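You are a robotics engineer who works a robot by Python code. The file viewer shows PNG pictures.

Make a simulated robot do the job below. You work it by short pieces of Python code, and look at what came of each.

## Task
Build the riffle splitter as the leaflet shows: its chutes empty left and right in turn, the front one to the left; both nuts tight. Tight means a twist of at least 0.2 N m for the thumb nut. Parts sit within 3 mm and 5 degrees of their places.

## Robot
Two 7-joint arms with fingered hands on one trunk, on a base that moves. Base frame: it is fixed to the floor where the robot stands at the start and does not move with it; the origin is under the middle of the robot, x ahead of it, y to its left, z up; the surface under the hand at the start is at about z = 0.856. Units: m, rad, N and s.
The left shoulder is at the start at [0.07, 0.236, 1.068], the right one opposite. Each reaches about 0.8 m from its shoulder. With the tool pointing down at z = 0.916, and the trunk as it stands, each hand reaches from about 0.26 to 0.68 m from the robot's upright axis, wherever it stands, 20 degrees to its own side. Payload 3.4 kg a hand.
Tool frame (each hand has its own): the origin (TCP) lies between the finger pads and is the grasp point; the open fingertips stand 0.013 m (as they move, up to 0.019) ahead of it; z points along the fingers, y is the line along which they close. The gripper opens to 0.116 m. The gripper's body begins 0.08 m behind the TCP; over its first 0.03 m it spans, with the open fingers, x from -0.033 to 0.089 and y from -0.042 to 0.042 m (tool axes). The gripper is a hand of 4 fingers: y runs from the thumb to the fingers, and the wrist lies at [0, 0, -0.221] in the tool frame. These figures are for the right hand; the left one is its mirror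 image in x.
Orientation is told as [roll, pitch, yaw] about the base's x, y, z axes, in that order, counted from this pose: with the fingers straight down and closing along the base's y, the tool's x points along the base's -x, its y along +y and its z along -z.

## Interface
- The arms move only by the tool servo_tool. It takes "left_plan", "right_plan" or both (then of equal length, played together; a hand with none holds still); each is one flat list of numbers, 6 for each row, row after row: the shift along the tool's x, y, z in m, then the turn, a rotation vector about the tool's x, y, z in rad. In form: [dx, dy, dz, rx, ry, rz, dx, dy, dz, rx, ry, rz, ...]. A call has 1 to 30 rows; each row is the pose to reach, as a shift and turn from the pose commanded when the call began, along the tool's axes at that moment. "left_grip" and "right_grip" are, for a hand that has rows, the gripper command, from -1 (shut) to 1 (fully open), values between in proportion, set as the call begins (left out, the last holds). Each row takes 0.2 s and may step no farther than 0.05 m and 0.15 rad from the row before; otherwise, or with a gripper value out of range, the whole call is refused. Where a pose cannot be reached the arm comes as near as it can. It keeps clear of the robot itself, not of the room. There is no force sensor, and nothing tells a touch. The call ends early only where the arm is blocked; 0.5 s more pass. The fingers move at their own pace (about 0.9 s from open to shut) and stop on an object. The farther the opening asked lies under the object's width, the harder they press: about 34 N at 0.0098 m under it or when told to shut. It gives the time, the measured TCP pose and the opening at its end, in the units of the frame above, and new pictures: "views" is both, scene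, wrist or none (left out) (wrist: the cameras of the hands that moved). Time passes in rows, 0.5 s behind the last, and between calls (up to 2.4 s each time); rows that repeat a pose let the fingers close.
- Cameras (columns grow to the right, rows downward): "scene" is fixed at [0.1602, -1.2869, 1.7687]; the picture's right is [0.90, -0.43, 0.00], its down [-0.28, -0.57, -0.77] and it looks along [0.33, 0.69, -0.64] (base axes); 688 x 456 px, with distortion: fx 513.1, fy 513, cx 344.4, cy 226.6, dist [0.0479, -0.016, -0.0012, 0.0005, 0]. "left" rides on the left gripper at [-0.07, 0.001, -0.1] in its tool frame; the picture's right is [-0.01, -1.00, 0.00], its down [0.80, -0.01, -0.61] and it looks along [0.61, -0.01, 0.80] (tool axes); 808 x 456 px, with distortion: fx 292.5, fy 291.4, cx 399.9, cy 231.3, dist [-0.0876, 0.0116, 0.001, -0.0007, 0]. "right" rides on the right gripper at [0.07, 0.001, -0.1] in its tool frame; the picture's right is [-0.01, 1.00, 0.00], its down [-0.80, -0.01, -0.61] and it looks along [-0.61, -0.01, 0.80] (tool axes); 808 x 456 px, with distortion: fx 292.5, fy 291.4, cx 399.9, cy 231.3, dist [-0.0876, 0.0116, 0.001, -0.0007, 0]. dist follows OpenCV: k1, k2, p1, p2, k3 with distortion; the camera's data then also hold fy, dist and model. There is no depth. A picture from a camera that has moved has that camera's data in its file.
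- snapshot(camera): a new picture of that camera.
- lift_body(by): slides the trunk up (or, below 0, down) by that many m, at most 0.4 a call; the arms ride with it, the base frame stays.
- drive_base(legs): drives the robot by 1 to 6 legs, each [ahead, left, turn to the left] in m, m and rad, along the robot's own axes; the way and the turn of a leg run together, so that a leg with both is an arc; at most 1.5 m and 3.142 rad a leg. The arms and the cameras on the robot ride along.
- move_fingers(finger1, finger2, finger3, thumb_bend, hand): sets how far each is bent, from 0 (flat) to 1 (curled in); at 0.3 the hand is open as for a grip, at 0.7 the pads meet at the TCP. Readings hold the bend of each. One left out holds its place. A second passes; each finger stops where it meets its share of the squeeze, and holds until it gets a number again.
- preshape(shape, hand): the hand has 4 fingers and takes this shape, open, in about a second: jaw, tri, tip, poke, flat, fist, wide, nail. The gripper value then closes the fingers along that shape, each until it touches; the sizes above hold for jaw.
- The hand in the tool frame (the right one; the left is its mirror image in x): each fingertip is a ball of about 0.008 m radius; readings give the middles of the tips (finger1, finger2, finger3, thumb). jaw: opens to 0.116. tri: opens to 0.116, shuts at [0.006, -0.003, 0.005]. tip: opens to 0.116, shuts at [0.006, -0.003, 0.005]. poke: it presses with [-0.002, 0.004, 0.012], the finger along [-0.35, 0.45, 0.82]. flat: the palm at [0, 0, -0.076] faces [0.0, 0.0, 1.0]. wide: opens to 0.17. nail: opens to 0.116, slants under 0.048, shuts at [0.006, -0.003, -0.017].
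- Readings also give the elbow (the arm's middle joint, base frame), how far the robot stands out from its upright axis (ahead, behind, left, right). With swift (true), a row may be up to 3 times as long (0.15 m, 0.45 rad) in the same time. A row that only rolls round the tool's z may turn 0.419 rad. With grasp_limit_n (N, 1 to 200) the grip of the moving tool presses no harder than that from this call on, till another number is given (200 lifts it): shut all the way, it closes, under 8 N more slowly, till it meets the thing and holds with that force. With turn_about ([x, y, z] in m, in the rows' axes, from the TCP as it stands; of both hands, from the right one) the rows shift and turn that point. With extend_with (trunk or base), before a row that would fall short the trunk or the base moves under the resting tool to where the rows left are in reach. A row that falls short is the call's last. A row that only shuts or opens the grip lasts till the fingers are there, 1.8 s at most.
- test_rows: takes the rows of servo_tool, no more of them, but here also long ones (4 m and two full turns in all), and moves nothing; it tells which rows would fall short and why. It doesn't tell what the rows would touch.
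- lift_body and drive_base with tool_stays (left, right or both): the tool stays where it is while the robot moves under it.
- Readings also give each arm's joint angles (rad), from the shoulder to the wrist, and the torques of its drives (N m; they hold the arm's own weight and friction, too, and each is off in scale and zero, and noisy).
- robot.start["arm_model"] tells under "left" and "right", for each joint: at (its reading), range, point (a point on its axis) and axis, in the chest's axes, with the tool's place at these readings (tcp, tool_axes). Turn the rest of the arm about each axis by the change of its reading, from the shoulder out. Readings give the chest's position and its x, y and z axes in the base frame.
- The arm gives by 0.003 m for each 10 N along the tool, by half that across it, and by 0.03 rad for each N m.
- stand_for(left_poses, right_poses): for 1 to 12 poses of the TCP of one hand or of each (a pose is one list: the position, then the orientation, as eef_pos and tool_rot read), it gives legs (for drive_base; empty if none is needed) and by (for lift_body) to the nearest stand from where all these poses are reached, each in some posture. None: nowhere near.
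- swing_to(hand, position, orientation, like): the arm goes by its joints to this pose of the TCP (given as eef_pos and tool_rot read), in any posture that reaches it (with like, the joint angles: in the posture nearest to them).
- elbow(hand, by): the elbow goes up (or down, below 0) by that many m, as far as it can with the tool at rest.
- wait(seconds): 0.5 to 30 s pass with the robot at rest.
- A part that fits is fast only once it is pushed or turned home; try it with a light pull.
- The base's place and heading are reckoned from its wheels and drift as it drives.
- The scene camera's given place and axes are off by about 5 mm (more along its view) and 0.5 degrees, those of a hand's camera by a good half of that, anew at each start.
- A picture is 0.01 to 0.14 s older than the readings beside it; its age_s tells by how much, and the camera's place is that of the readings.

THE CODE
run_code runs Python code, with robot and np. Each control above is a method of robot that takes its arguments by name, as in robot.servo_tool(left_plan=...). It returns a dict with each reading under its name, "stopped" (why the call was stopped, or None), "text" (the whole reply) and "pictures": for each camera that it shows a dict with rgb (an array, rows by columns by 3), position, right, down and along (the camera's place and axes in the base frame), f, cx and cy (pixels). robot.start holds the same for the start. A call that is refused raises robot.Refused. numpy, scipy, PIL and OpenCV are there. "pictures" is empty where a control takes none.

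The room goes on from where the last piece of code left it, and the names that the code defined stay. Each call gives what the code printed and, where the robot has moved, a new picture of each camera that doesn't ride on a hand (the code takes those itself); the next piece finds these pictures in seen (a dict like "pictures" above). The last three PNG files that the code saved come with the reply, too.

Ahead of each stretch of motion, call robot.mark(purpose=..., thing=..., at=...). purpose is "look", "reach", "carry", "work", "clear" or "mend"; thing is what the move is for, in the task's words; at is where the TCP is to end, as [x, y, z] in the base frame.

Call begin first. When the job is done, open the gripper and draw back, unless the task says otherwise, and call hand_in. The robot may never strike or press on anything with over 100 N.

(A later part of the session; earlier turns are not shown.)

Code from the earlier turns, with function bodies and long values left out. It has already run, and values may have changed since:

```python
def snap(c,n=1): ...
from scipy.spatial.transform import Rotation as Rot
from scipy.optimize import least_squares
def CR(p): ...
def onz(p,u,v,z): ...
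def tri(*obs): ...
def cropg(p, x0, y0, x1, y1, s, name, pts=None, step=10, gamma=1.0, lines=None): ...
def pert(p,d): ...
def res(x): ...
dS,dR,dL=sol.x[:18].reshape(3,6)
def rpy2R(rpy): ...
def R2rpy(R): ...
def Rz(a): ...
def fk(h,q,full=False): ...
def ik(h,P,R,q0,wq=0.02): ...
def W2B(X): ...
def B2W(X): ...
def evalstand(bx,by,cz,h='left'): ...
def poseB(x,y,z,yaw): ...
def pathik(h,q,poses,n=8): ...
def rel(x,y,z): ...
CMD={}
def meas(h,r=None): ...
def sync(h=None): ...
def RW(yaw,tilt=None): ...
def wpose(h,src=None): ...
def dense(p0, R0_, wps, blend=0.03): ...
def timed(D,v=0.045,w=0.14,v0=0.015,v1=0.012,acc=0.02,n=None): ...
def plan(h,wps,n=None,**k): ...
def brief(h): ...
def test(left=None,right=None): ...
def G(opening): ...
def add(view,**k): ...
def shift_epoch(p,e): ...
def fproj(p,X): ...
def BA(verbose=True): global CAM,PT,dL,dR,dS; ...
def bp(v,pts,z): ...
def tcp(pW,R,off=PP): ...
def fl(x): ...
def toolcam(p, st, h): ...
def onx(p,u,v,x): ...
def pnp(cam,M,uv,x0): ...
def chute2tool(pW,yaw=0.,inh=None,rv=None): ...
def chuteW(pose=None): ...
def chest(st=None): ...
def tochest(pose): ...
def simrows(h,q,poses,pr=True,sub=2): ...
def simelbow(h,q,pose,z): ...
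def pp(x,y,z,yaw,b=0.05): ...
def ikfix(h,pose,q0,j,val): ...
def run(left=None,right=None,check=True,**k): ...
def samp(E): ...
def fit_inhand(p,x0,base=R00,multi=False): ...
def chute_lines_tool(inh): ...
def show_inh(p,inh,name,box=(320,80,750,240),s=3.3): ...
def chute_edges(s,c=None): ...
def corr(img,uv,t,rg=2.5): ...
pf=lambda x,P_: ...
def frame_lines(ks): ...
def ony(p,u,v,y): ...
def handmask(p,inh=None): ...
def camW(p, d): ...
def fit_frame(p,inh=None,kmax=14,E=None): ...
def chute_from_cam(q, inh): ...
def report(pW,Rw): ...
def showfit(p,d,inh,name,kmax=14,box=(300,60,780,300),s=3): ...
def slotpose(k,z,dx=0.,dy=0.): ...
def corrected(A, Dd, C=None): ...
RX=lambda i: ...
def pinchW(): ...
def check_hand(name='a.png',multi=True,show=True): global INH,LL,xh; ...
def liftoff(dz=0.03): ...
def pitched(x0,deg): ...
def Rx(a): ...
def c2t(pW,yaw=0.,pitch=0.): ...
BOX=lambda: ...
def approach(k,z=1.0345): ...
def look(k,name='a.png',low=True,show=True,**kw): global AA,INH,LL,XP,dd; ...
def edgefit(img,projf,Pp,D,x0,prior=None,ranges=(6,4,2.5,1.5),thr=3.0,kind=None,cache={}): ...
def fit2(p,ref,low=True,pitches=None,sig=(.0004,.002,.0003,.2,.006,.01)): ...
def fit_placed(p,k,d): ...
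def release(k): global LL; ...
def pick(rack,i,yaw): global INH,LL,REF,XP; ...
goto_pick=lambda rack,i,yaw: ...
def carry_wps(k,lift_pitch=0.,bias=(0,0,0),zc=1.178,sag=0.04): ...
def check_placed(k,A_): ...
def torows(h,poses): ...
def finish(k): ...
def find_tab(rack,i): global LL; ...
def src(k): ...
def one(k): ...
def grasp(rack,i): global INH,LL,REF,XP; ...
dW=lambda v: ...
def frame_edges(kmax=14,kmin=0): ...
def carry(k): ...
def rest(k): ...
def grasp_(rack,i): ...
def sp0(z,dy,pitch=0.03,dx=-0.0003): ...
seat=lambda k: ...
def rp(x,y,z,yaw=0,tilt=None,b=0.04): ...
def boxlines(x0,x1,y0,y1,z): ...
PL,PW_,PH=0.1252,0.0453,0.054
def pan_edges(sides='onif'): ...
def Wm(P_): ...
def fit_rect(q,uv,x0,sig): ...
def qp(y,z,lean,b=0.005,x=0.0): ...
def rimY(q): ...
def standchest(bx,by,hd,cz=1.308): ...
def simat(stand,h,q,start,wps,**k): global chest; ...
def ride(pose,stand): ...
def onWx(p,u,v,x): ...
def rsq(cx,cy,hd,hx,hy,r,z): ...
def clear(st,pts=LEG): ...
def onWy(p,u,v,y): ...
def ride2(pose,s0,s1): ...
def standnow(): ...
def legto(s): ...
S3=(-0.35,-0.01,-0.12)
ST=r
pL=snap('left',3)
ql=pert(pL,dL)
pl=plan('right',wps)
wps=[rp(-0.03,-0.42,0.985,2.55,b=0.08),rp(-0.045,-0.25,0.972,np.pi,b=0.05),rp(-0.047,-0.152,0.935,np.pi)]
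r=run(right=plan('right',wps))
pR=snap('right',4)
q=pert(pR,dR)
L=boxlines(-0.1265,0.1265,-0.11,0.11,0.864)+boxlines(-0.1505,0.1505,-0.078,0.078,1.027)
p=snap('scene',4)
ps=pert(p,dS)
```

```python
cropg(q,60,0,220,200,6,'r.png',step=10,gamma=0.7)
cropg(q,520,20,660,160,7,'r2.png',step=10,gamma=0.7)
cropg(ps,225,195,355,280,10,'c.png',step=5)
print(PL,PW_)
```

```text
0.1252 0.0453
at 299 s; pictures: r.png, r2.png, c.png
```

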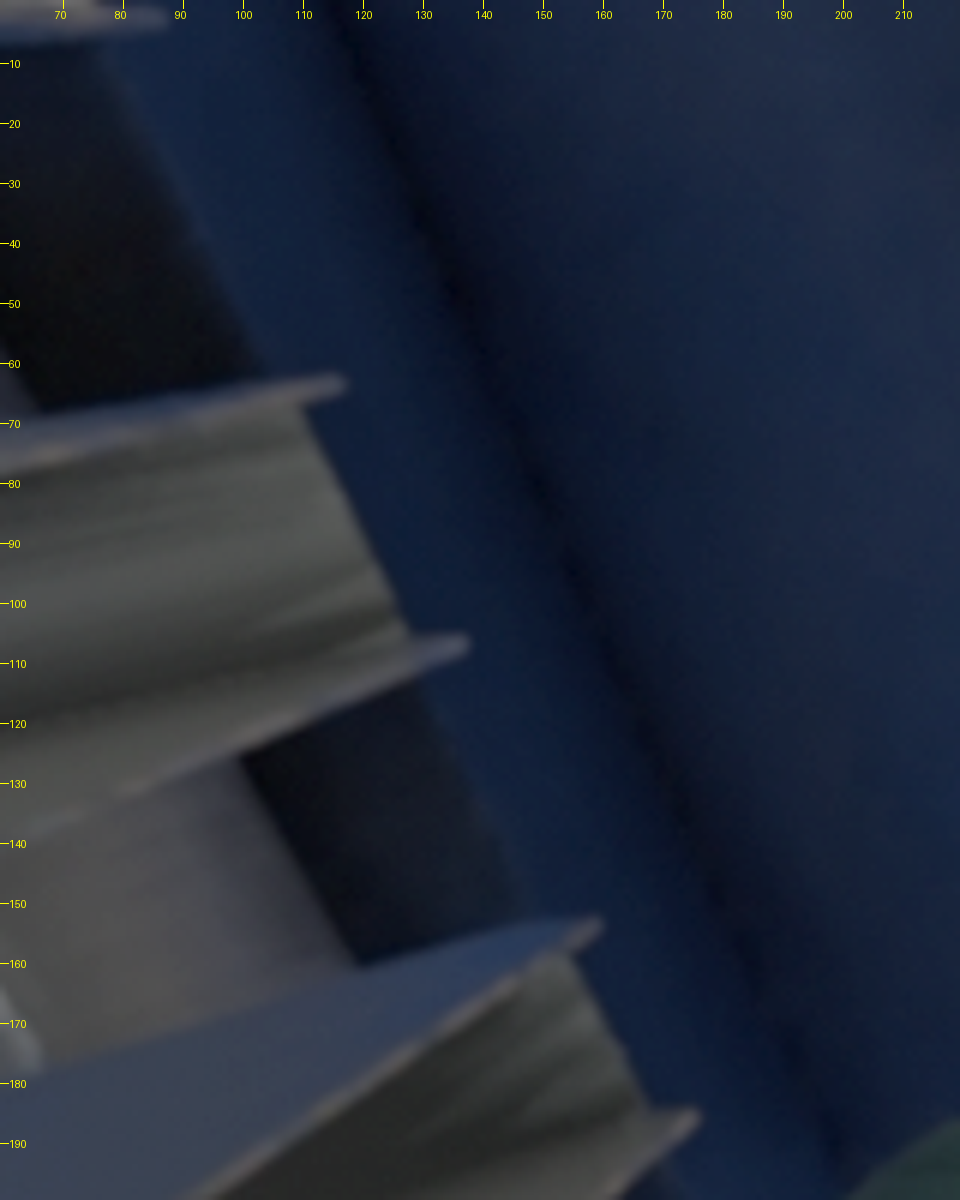

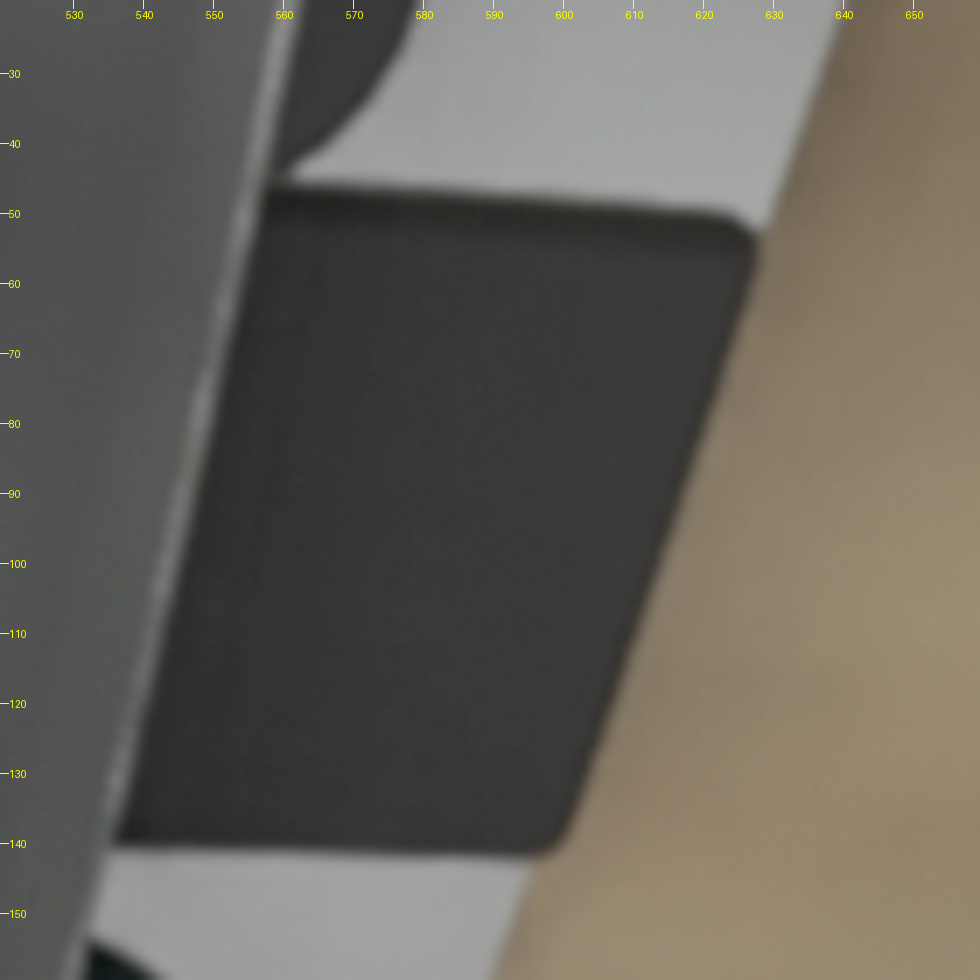

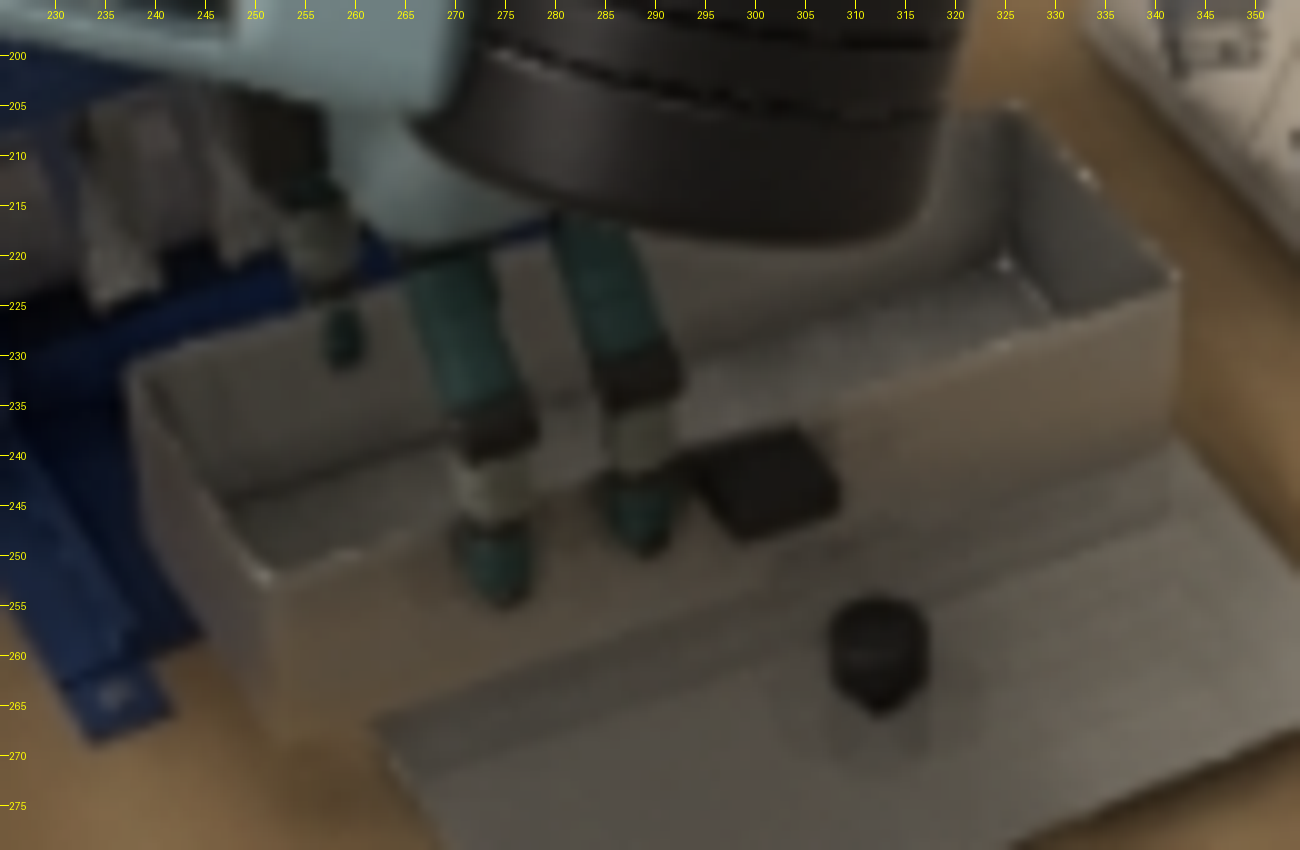

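```python
tips=[(87,3),(117,63.3),(137.5,106.7),(159.5,153.5),(176,185.5)]
for z in(0.915,0.92,0.925,0.93): print(z,bp(q,tips,z)[:,:2].round(4).tolist())
uvS=np.array([(237.2,231.0),(326,204.8),(250.8,252.6),(342.3,222.2)])
x,res=fit_rect(ps,uvS,np.array([0.004,-0.152,0.947,0,0.02,0]),np.array([.02,.02,.003,.01,.03,.05])); print('scene',x.round(4),res)
# right cam: near corners + long edges + handle
def fit_pan_R(q,c,el,er,x0):
    def f(x):
        R=Rot.from_rotvec(x[3:]); r=[]
        M=R.apply([[-PL,PW_,0],[-PL,-PW_,0]])+x[:3]; r+=list(((fproj(q,Wm(M))-c)/0.7).ravel())
        for s,pts in((1,el),(-1,er)):
            E=fproj(q,Wm(R.apply([[t,s*PW_,0] for t in np.linspace(-PL,0.06,40)])+x[:3]))
            for u,v in pts: r.append((np.interp(v,E[::-1,1],E[::-1,0])-u)/0.7)
        return np.r_[r,(x-x0)/np.array([.05,.05,.005,.01,.05,.05])]
    s=least_squares(f,x0); return s.x,s.fun.round(1)
cropg(q,200,0,600,360,3.5,'r.png',step=10,gamma=0.7)
print(fit_pan_R(q,np.array([(316.5,344),(483,343)]),[(222,0),(262,160)],[(567,0),(532,160)],np.array([0.004,-0.152,0.947,0,0.02,0])))
print(bp(q,[(560,52),(627,55),(537,140.5),(599,142)],0.943))
```

```text
0.915 [[0.0372, -0.0392], [0.0166, -0.0399], [-0.0007, -0.0399], [-0.0225, -0.0396], [-0.0398, -0.0399]]
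0.92 [[0.0368, -0.0437], [0.017, -0.0444], [0.0004, -0.0444], [-0.0205, -0.0441], [-0.0371, -0.0444]]
0.925 [[0.0363, -0.0482], [0.0174, -0.0489], [0.0015, -0.0489], [-0.0186, -0.0486], [-0.0344, -0.0489]]
0.93 [[0.0359, -0.0528], [0.0178, -0.0533], [0.0025, -0.0534], [-0.0166, -0.0532], [-0.0318, -0.0534]]
scene [ 0.0063 -0.1536  0.9443 -0.0047  0.0507 -0.0036] [-1.   0.2 -0.2 -1.2  0.  -0.2  1.2  0.8]
(array([ 0.0071, -0.1511,  0.9479, -0.005 ,  0.0527, -0.0033]), array([-0.1,  0.3,  0.1, -0.2, -0.1,  0.2,  0.3, -0.5,  0.1,  0. ,  0.2, -0.5,  0.7, -0.1]))
[[ 0.0178 -0.1998  0.943 ]
 [ 0.0181 -0.2214  0.943 ]
 [-0.0099 -0.1995  0.943 ]
 [-0.01   -0.2226  0.943 ]]
at 299 s; pictures: r.png
```

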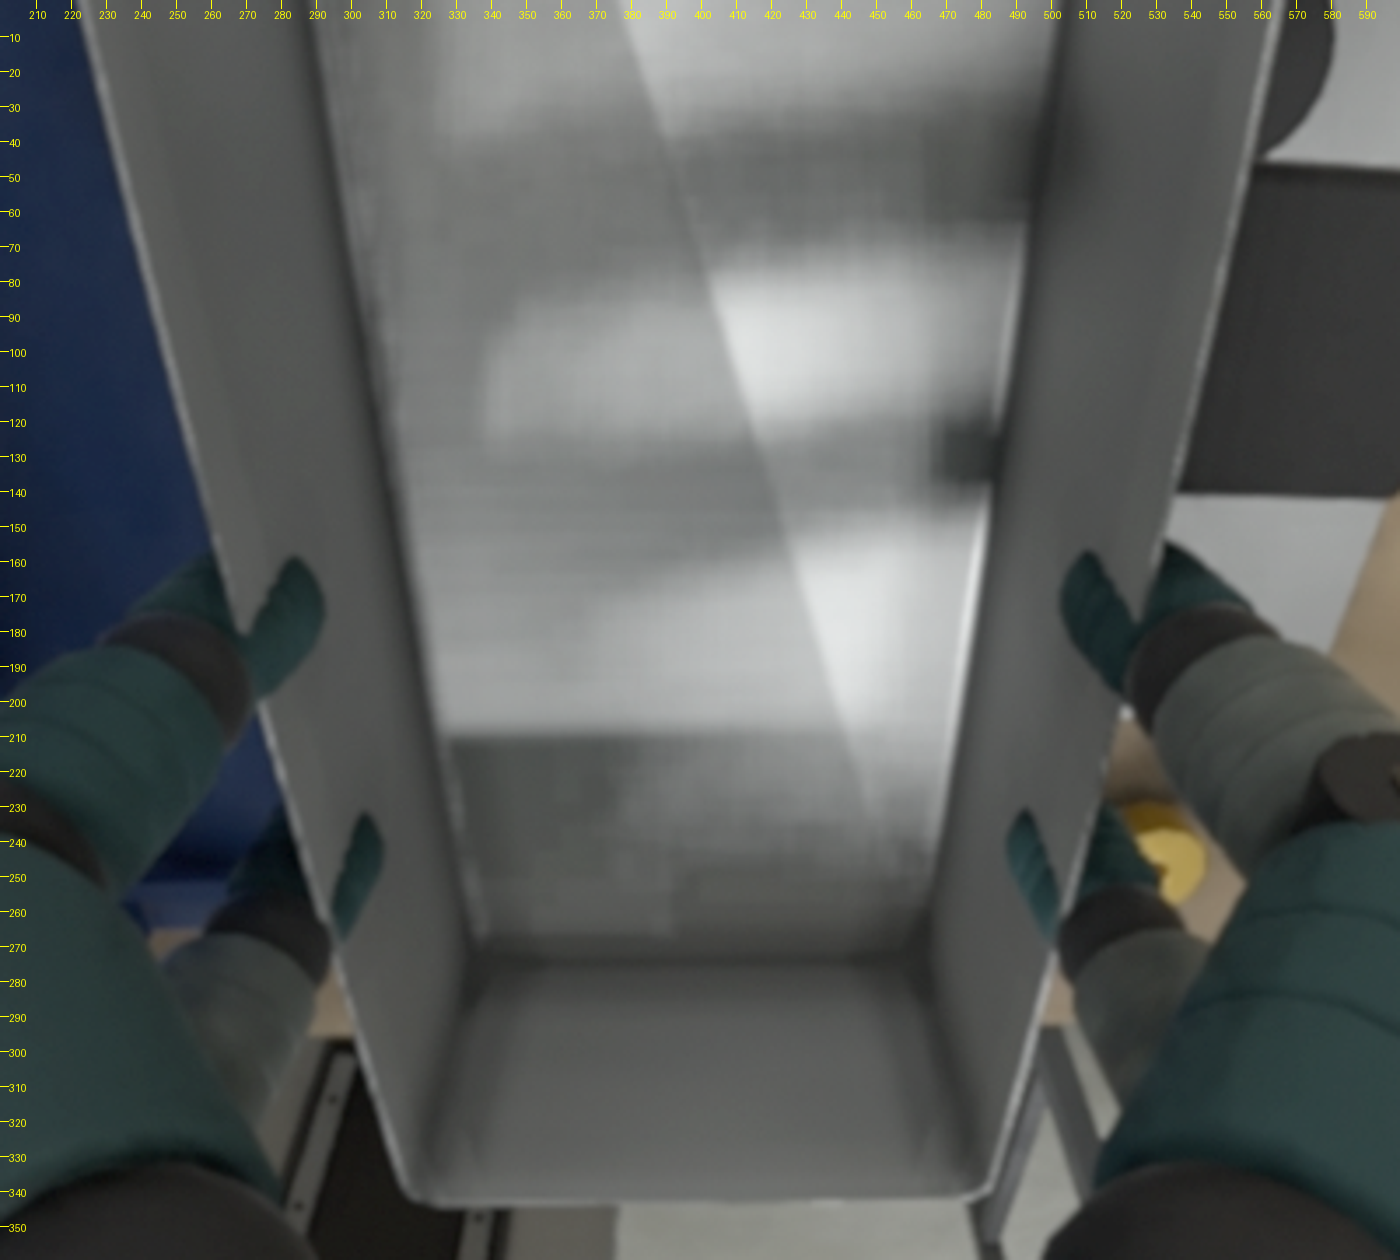

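```python
Aact=(np.array([0.0060,-0.152,0.946]),Rot.from_rotvec([-0.005,0.05,-0.0035]).as_matrix())
Des=(np.array([0.0005,-0.135,0.922]),Rot.from_rotvec([-0.015,0,0]).as_matrix())
C=corrected(Aact,Des,CMD['right']); print(B2W(C[0]))
r=run(right=plan('right',[(C[0],C[1],0.01)],v=0.012,v0=0.008,v1=0.005))
pR=snap('right',4); q=pert(pR,dR)
cropg(q,0,0,808,456,2,'r.png',step=50,gamma=0.7)
p=snap('scene',6); ps=pert(p,dS)
cropg(ps,220,195,355,285,10,'c.png',step=5,gamma=0.8)
```

```text
[-0.0519 -0.1353  0.9084]
t=301.2 right W [-0.0496 -0.1372  0.9067] [ 0.013  0.046 -3.134] err [ 2.3 -1.8 -1.7] open 0.084 q [1.374, 0.604, -2.023, 2.147, -2.093, 1.215, 0.002] stopped None
at 301 s; pictures: scene, r.png, c.png
```

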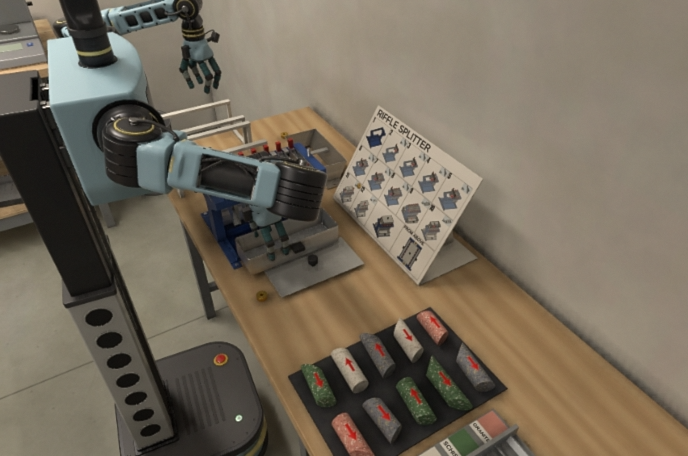

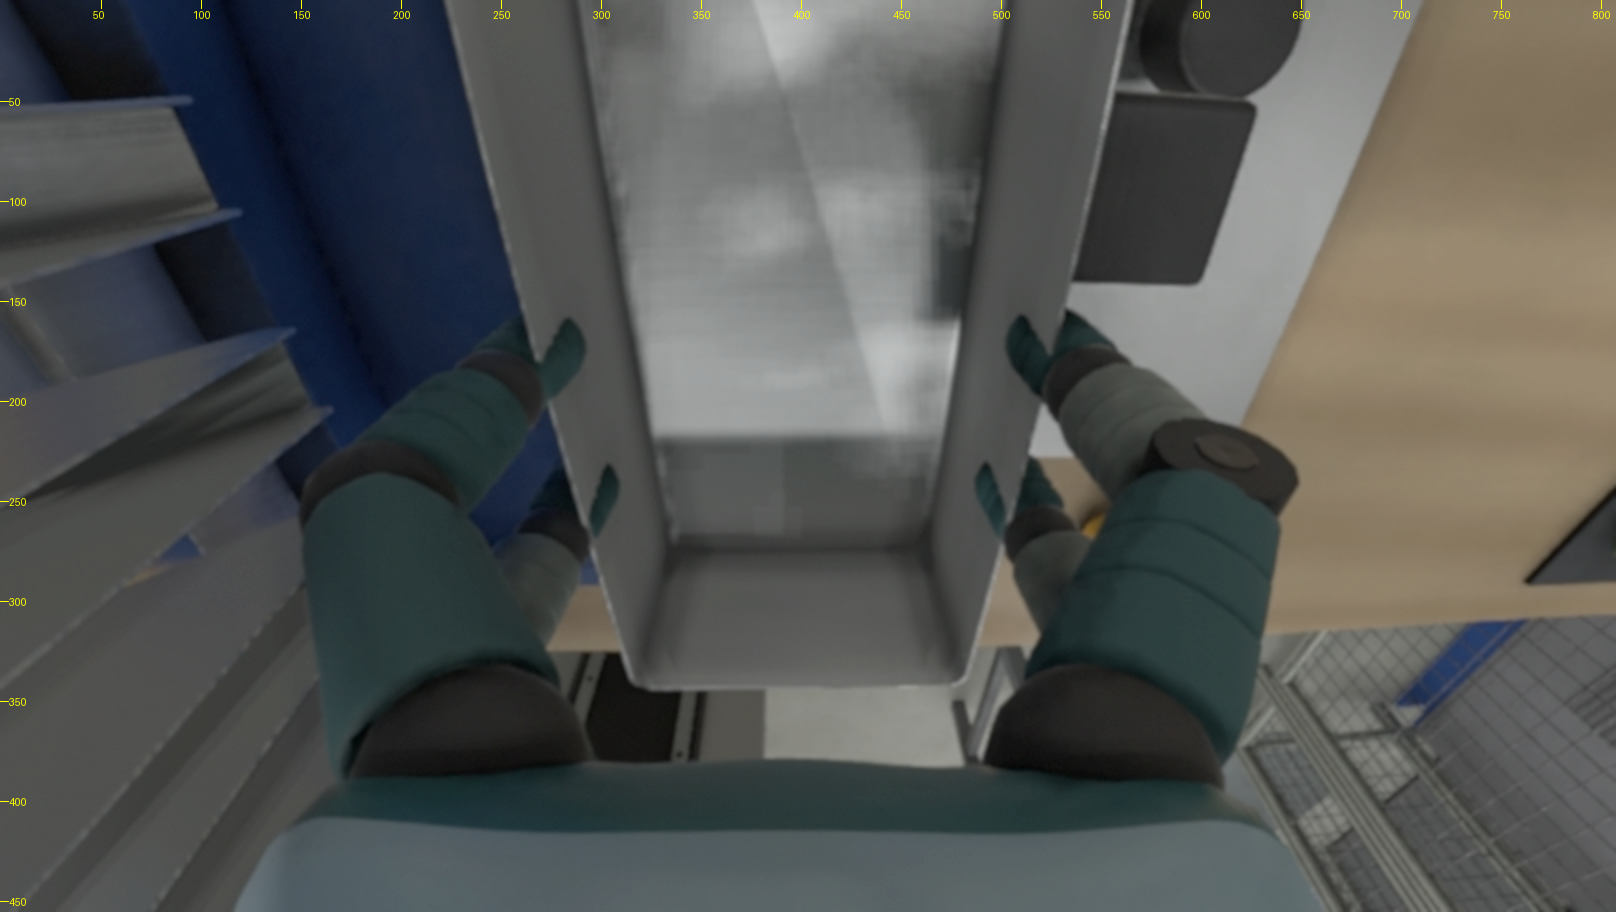

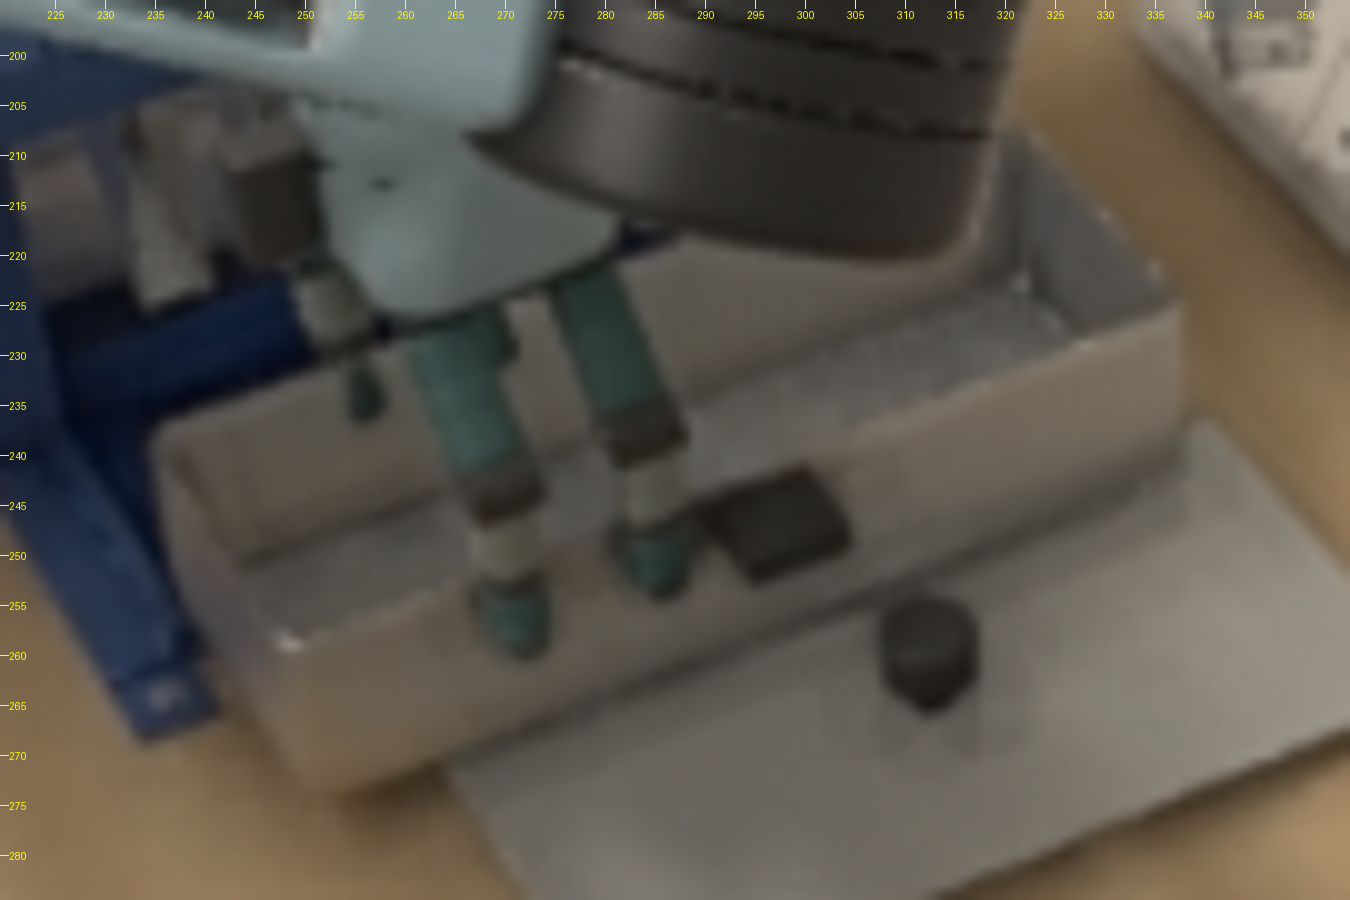

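```python
tips=[(95,49),(120,105.5),(146.5,164.5),(165,204.5)]
for z in(0.92,0.925,0.93): print(z,bp(q,tips,z)[:,:2].round(4).tolist())
uvS=np.array([(234.3,237.0),(322,207.5),(248.3,259.6),(337.8,224.8)])
x,res=fit_rect(ps,uvS,np.array([0.0,-0.137,0.921,-0.01,0.0,0]),np.array([.02,.02,.002,.01,.03,.05])); print('scene',x.round(4),res)
print(fit_pan_R(q,np.array([(316.5,344),(483,343)]),[(222,0),(262,160)],[(567,0),(532,160)],np.array([0.0,-0.137,0.921,-0.01,0.0,0])))
print(bp(q,[(560,52),(627,55),(537,140.5),(599,142)],0.917))
print('knob',bp(q,[(619,18)],0.885), 'lid', bp(q,[(515,228),(545,228),(706,0),(622,210)],0.862))
```

```text
0.92 [[0.0174, -0.0444], [0.0005, -0.0444], [-0.0205, -0.0442], [-0.0374, -0.0439]]
0.925 [[0.0173, -0.0491], [0.0013, -0.0491], [-0.0186, -0.049], [-0.0346, -0.0487]]
0.93 [[0.0172, -0.0538], [0.0021, -0.0539], [-0.0168, -0.0537], [-0.0319, -0.0535]]
scene [ 0.0013 -0.1389  0.9205 -0.0068  0.0023  0.0007] [-0.1  1.5 -0.6 -1.  -0.5 -1.4  1.2  0.8]
(array([ 0.0017, -0.1355,  0.9241, -0.0102, -0.0051,  0.0059]), array([-0.1,  0. ,  0.2,  0. , -0.1,  0.2,  0.2, -0.4,  0. ,  0. ,  0.6, -0. , -0.1,  0.1]))
[[ 0.013  -0.1856  0.917 ]
 [ 0.0135 -0.208   0.917 ]
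 [-0.015  -0.1848  0.917 ]
 [-0.0149 -0.2083  0.917 ]]
knob [[ 0.0256 -0.223   0.885 ]] lid [[-0.0898 -0.212   0.862 ]
 [-0.09   -0.2325  0.862 ]
 [ 0.0378 -0.279   0.862 ]
 [-0.0761 -0.2819  0.862 ]]
at 301 s; pictures: none, as the robot has not moved
```

```python
Aact=(np.array([0.0008,-0.1355,0.921]),Rot.from_rotvec([-0.008,0.0,0.004]).as_matrix())
Des=(np.array([0.0003,-0.1325,0.9145]),Rot.from_rotvec([-0.035,0,0]).as_matrix())
C=corrected(Aact,Des,CMD['right']); print(B2W(C[0]))
r=run(right=plan('right',[(C[0],C[1],0.01)],n=3))
print(ST['right_joint torques'])
pR=snap('right',4); q=pert(pR,dR)
cropg(q,0,0,808,456,2,'r.png',step=50,gamma=0.7)
p=snap('scene',6); ps=pert(p,dS)
cropg(ps,220,195,355,285,10,'c.png',step=5,gamma=0.8)
```

```text
[-0.0524 -0.1325  0.9019]
t=302.4 right W [-0.0486 -0.1333  0.9023] [ 0.039  0.045 -3.138] err [ 3.8 -0.9  0.4] open 0.084 q [1.361, 0.562, -2.025, 2.117, -2.094, 1.241, 0.024] stopped None
[9.05, -0.79, 6.11, 2.43, -0.36, 0.02, 0.04]
at 302 s; pictures: scene, r.png, c.png
```

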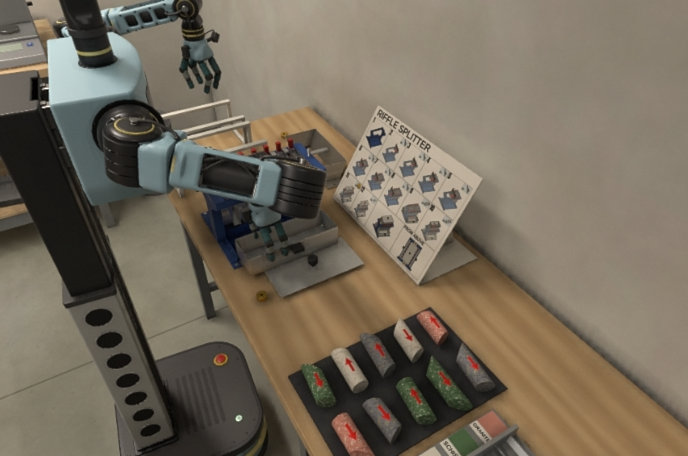

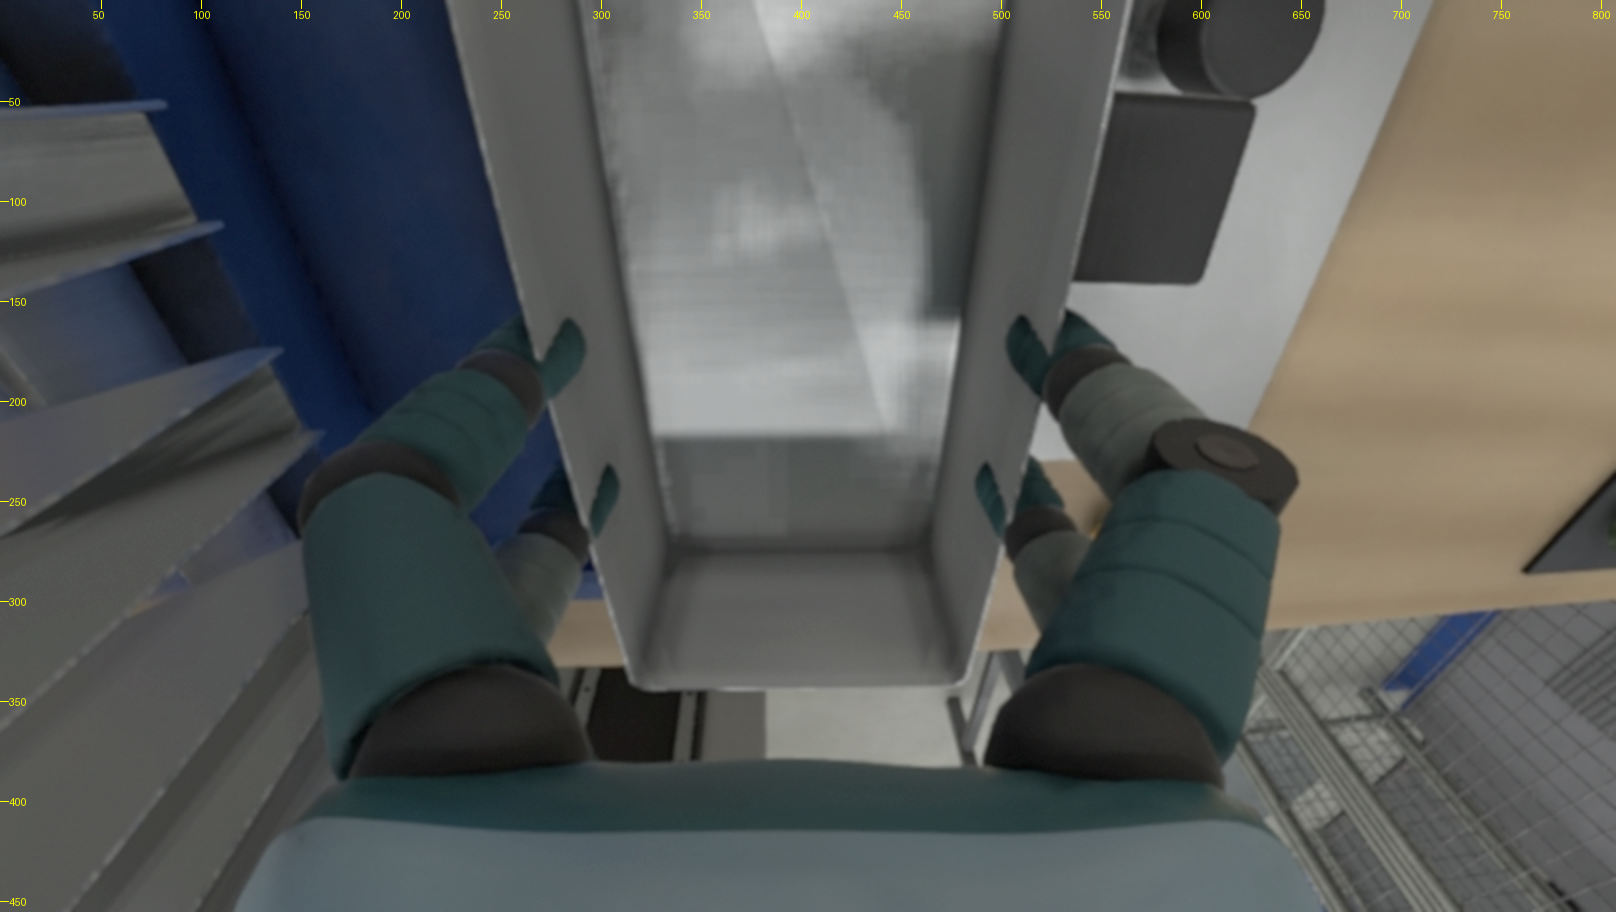

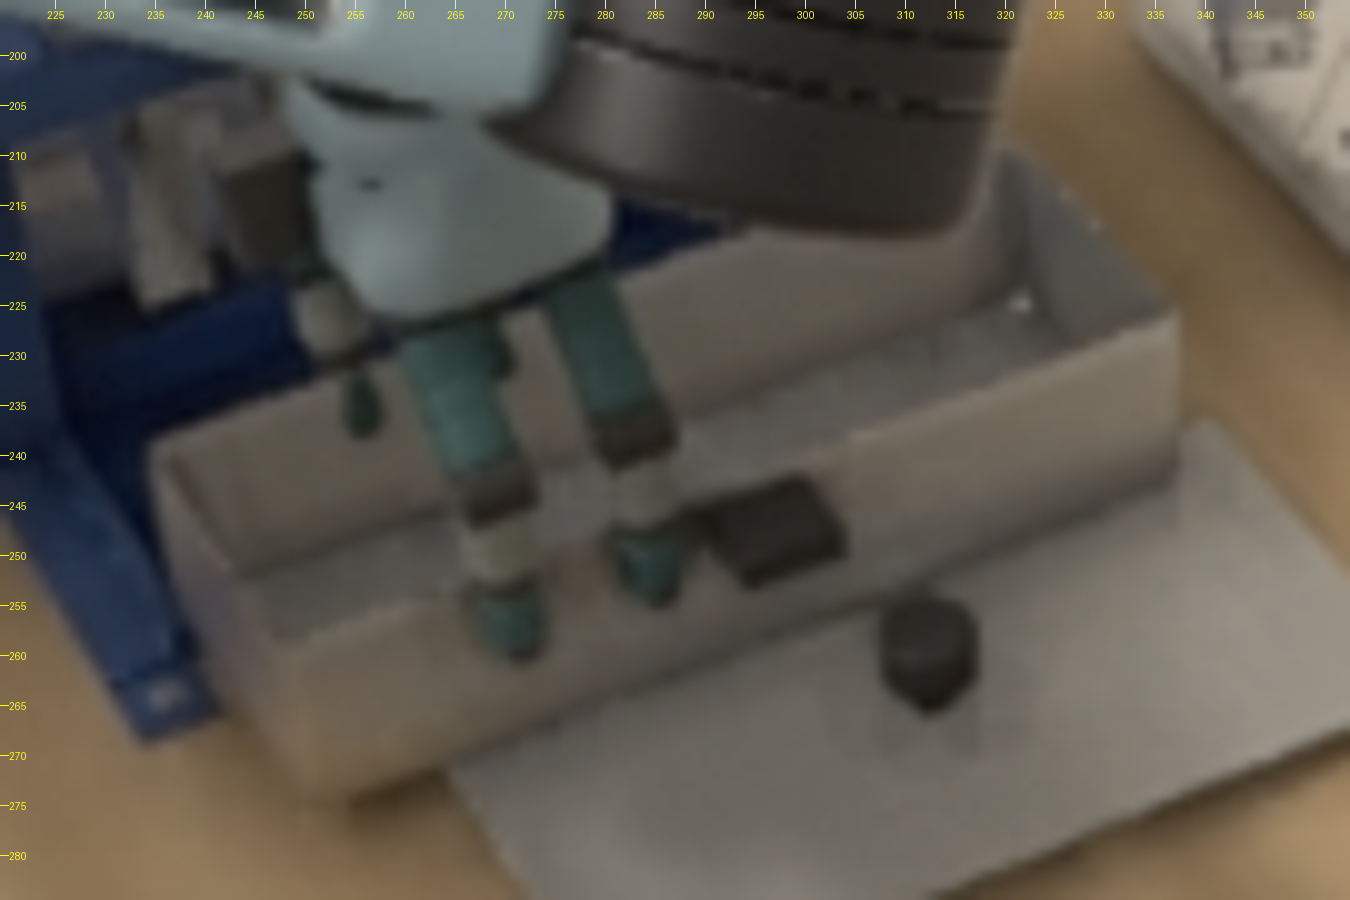

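```python
C=(CMD['right'][0]+dW([-0.0012,0,-0.0035]),CMD['right'][1])
r=run(right=[C])
print(ST['right_joint torques'])
pR=snap('right',4); q=pert(pR,dR)
cropg(q,0,0,808,456,2,'r.png',step=50,gamma=0.7)
p=snap('scene',6); ps=pert(p,dS)
cropg(ps,220,195,355,285,10,'c.png',step=5,gamma=0.8)
```

```text
t=303.1 right W [-0.0501 -0.1337  0.9018] [ 0.04   0.048 -3.137] err [ 3.5 -1.3  3.4] open 0.0836 q [1.358, 0.557, -2.026, 2.117, -2.1, 1.243, 0.03] stopped None
[5.97, -0.12, 3.45, 2.52, 0.32, -0.53, 0.02]
at 303 s; pictures: scene, r.png, c.png
```

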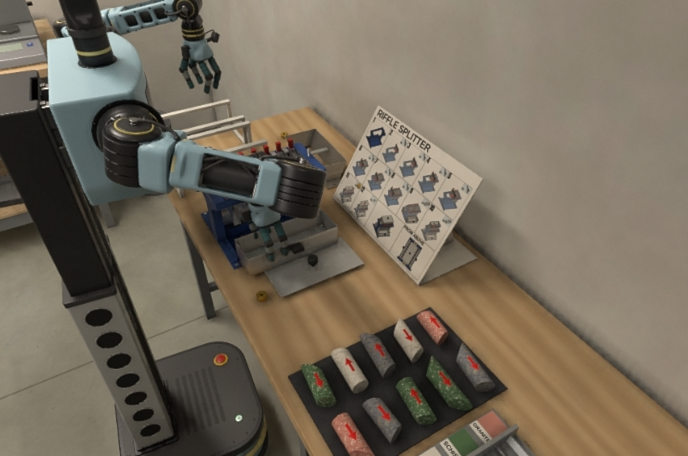

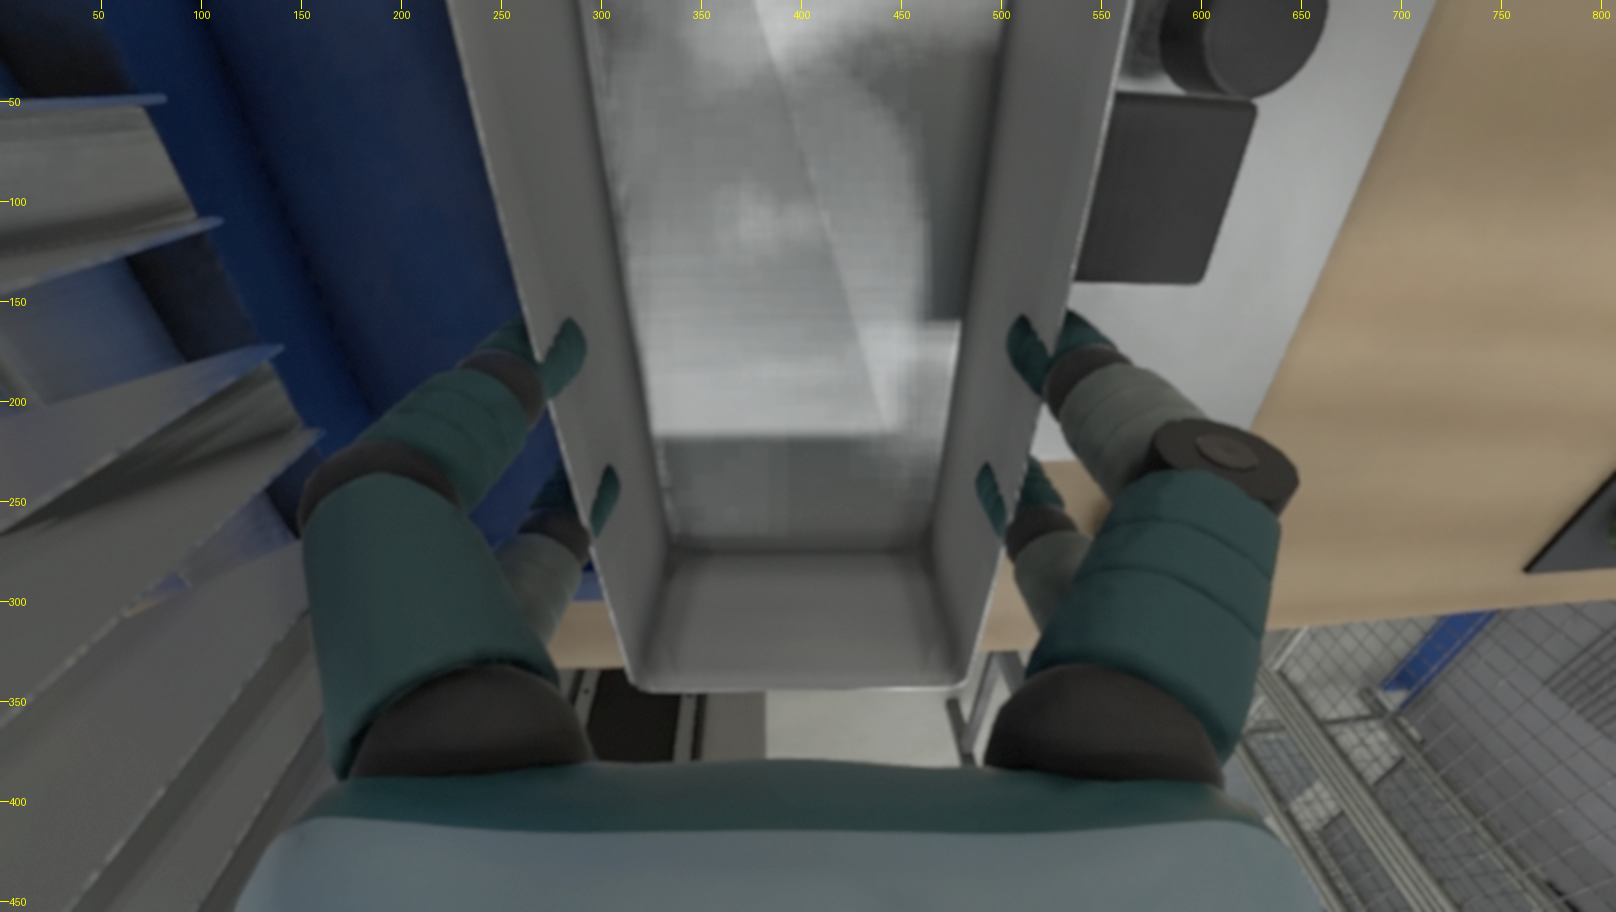

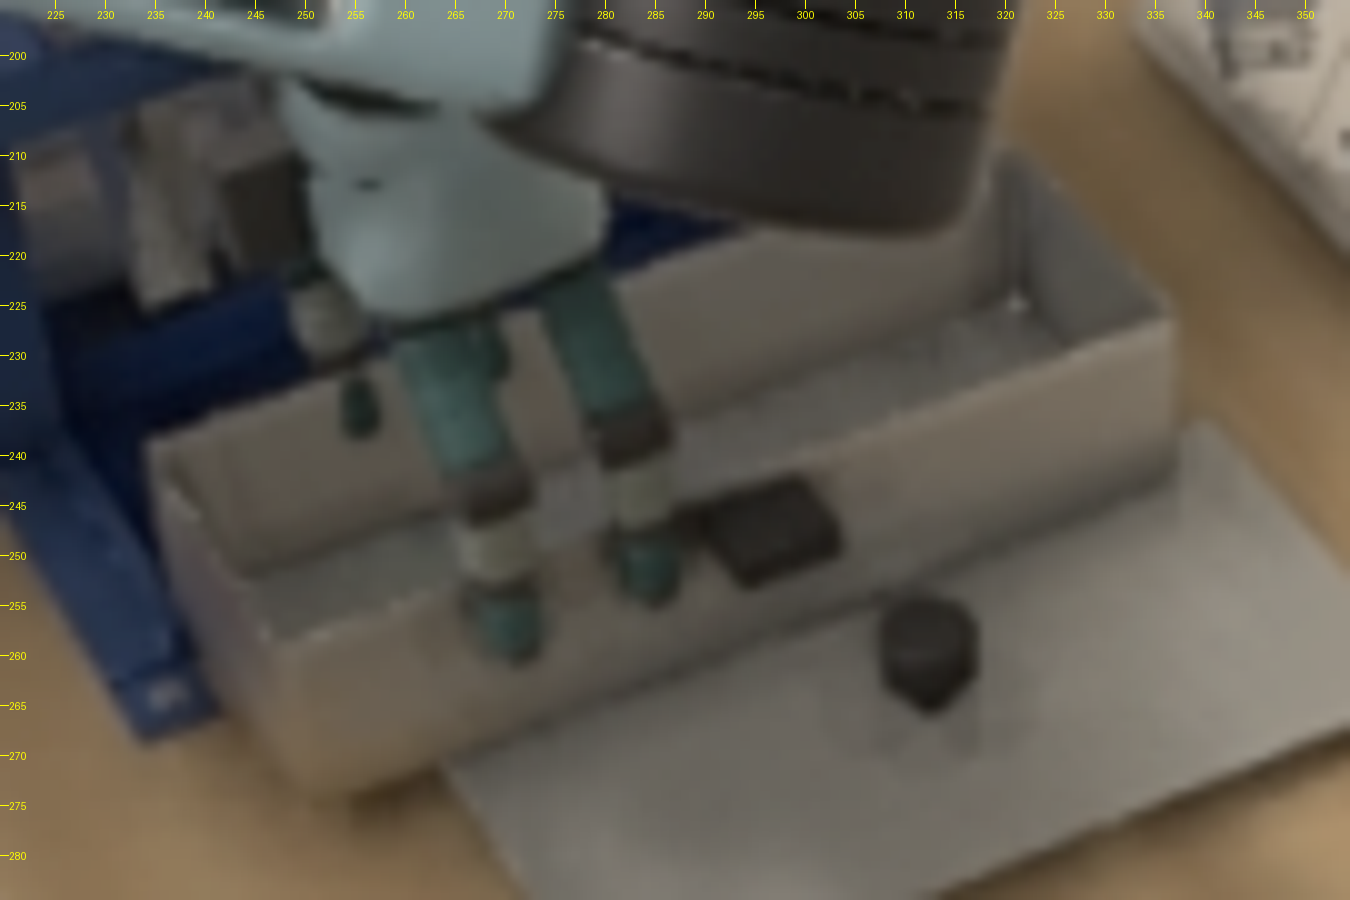

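```python
robot.mark(purpose='clear',thing='second pan',at=list(map(float,W2B([-0.05,-0.14,0.95]))))
C=(CMD['right'][0]+dW([0,0,0.003]),CMD['right'][1])
r=run(right=[C],right_grip=G(0.102))
pR=snap('right',4); q=pert(pR,dR)
cropg(q,0,0,808,456,2,'r.png',step=50,gamma=0.7)
p=snap('scene',6); ps=pert(p,dS)
cropg(ps,220,195,355,285,10,'c.png',step=5,gamma=0.8)
```

```text
t=303.8 right W [-0.0504 -0.1332  0.901 ] [ 0.044  0.047 -3.138] err [ 3.2 -0.7 -0.4] open 0.0957 q [1.356, 0.559, -2.028, 2.115, -2.101, 1.243, 0.03] stopped None
at 304 s; pictures: scene, r.png, c.png
```

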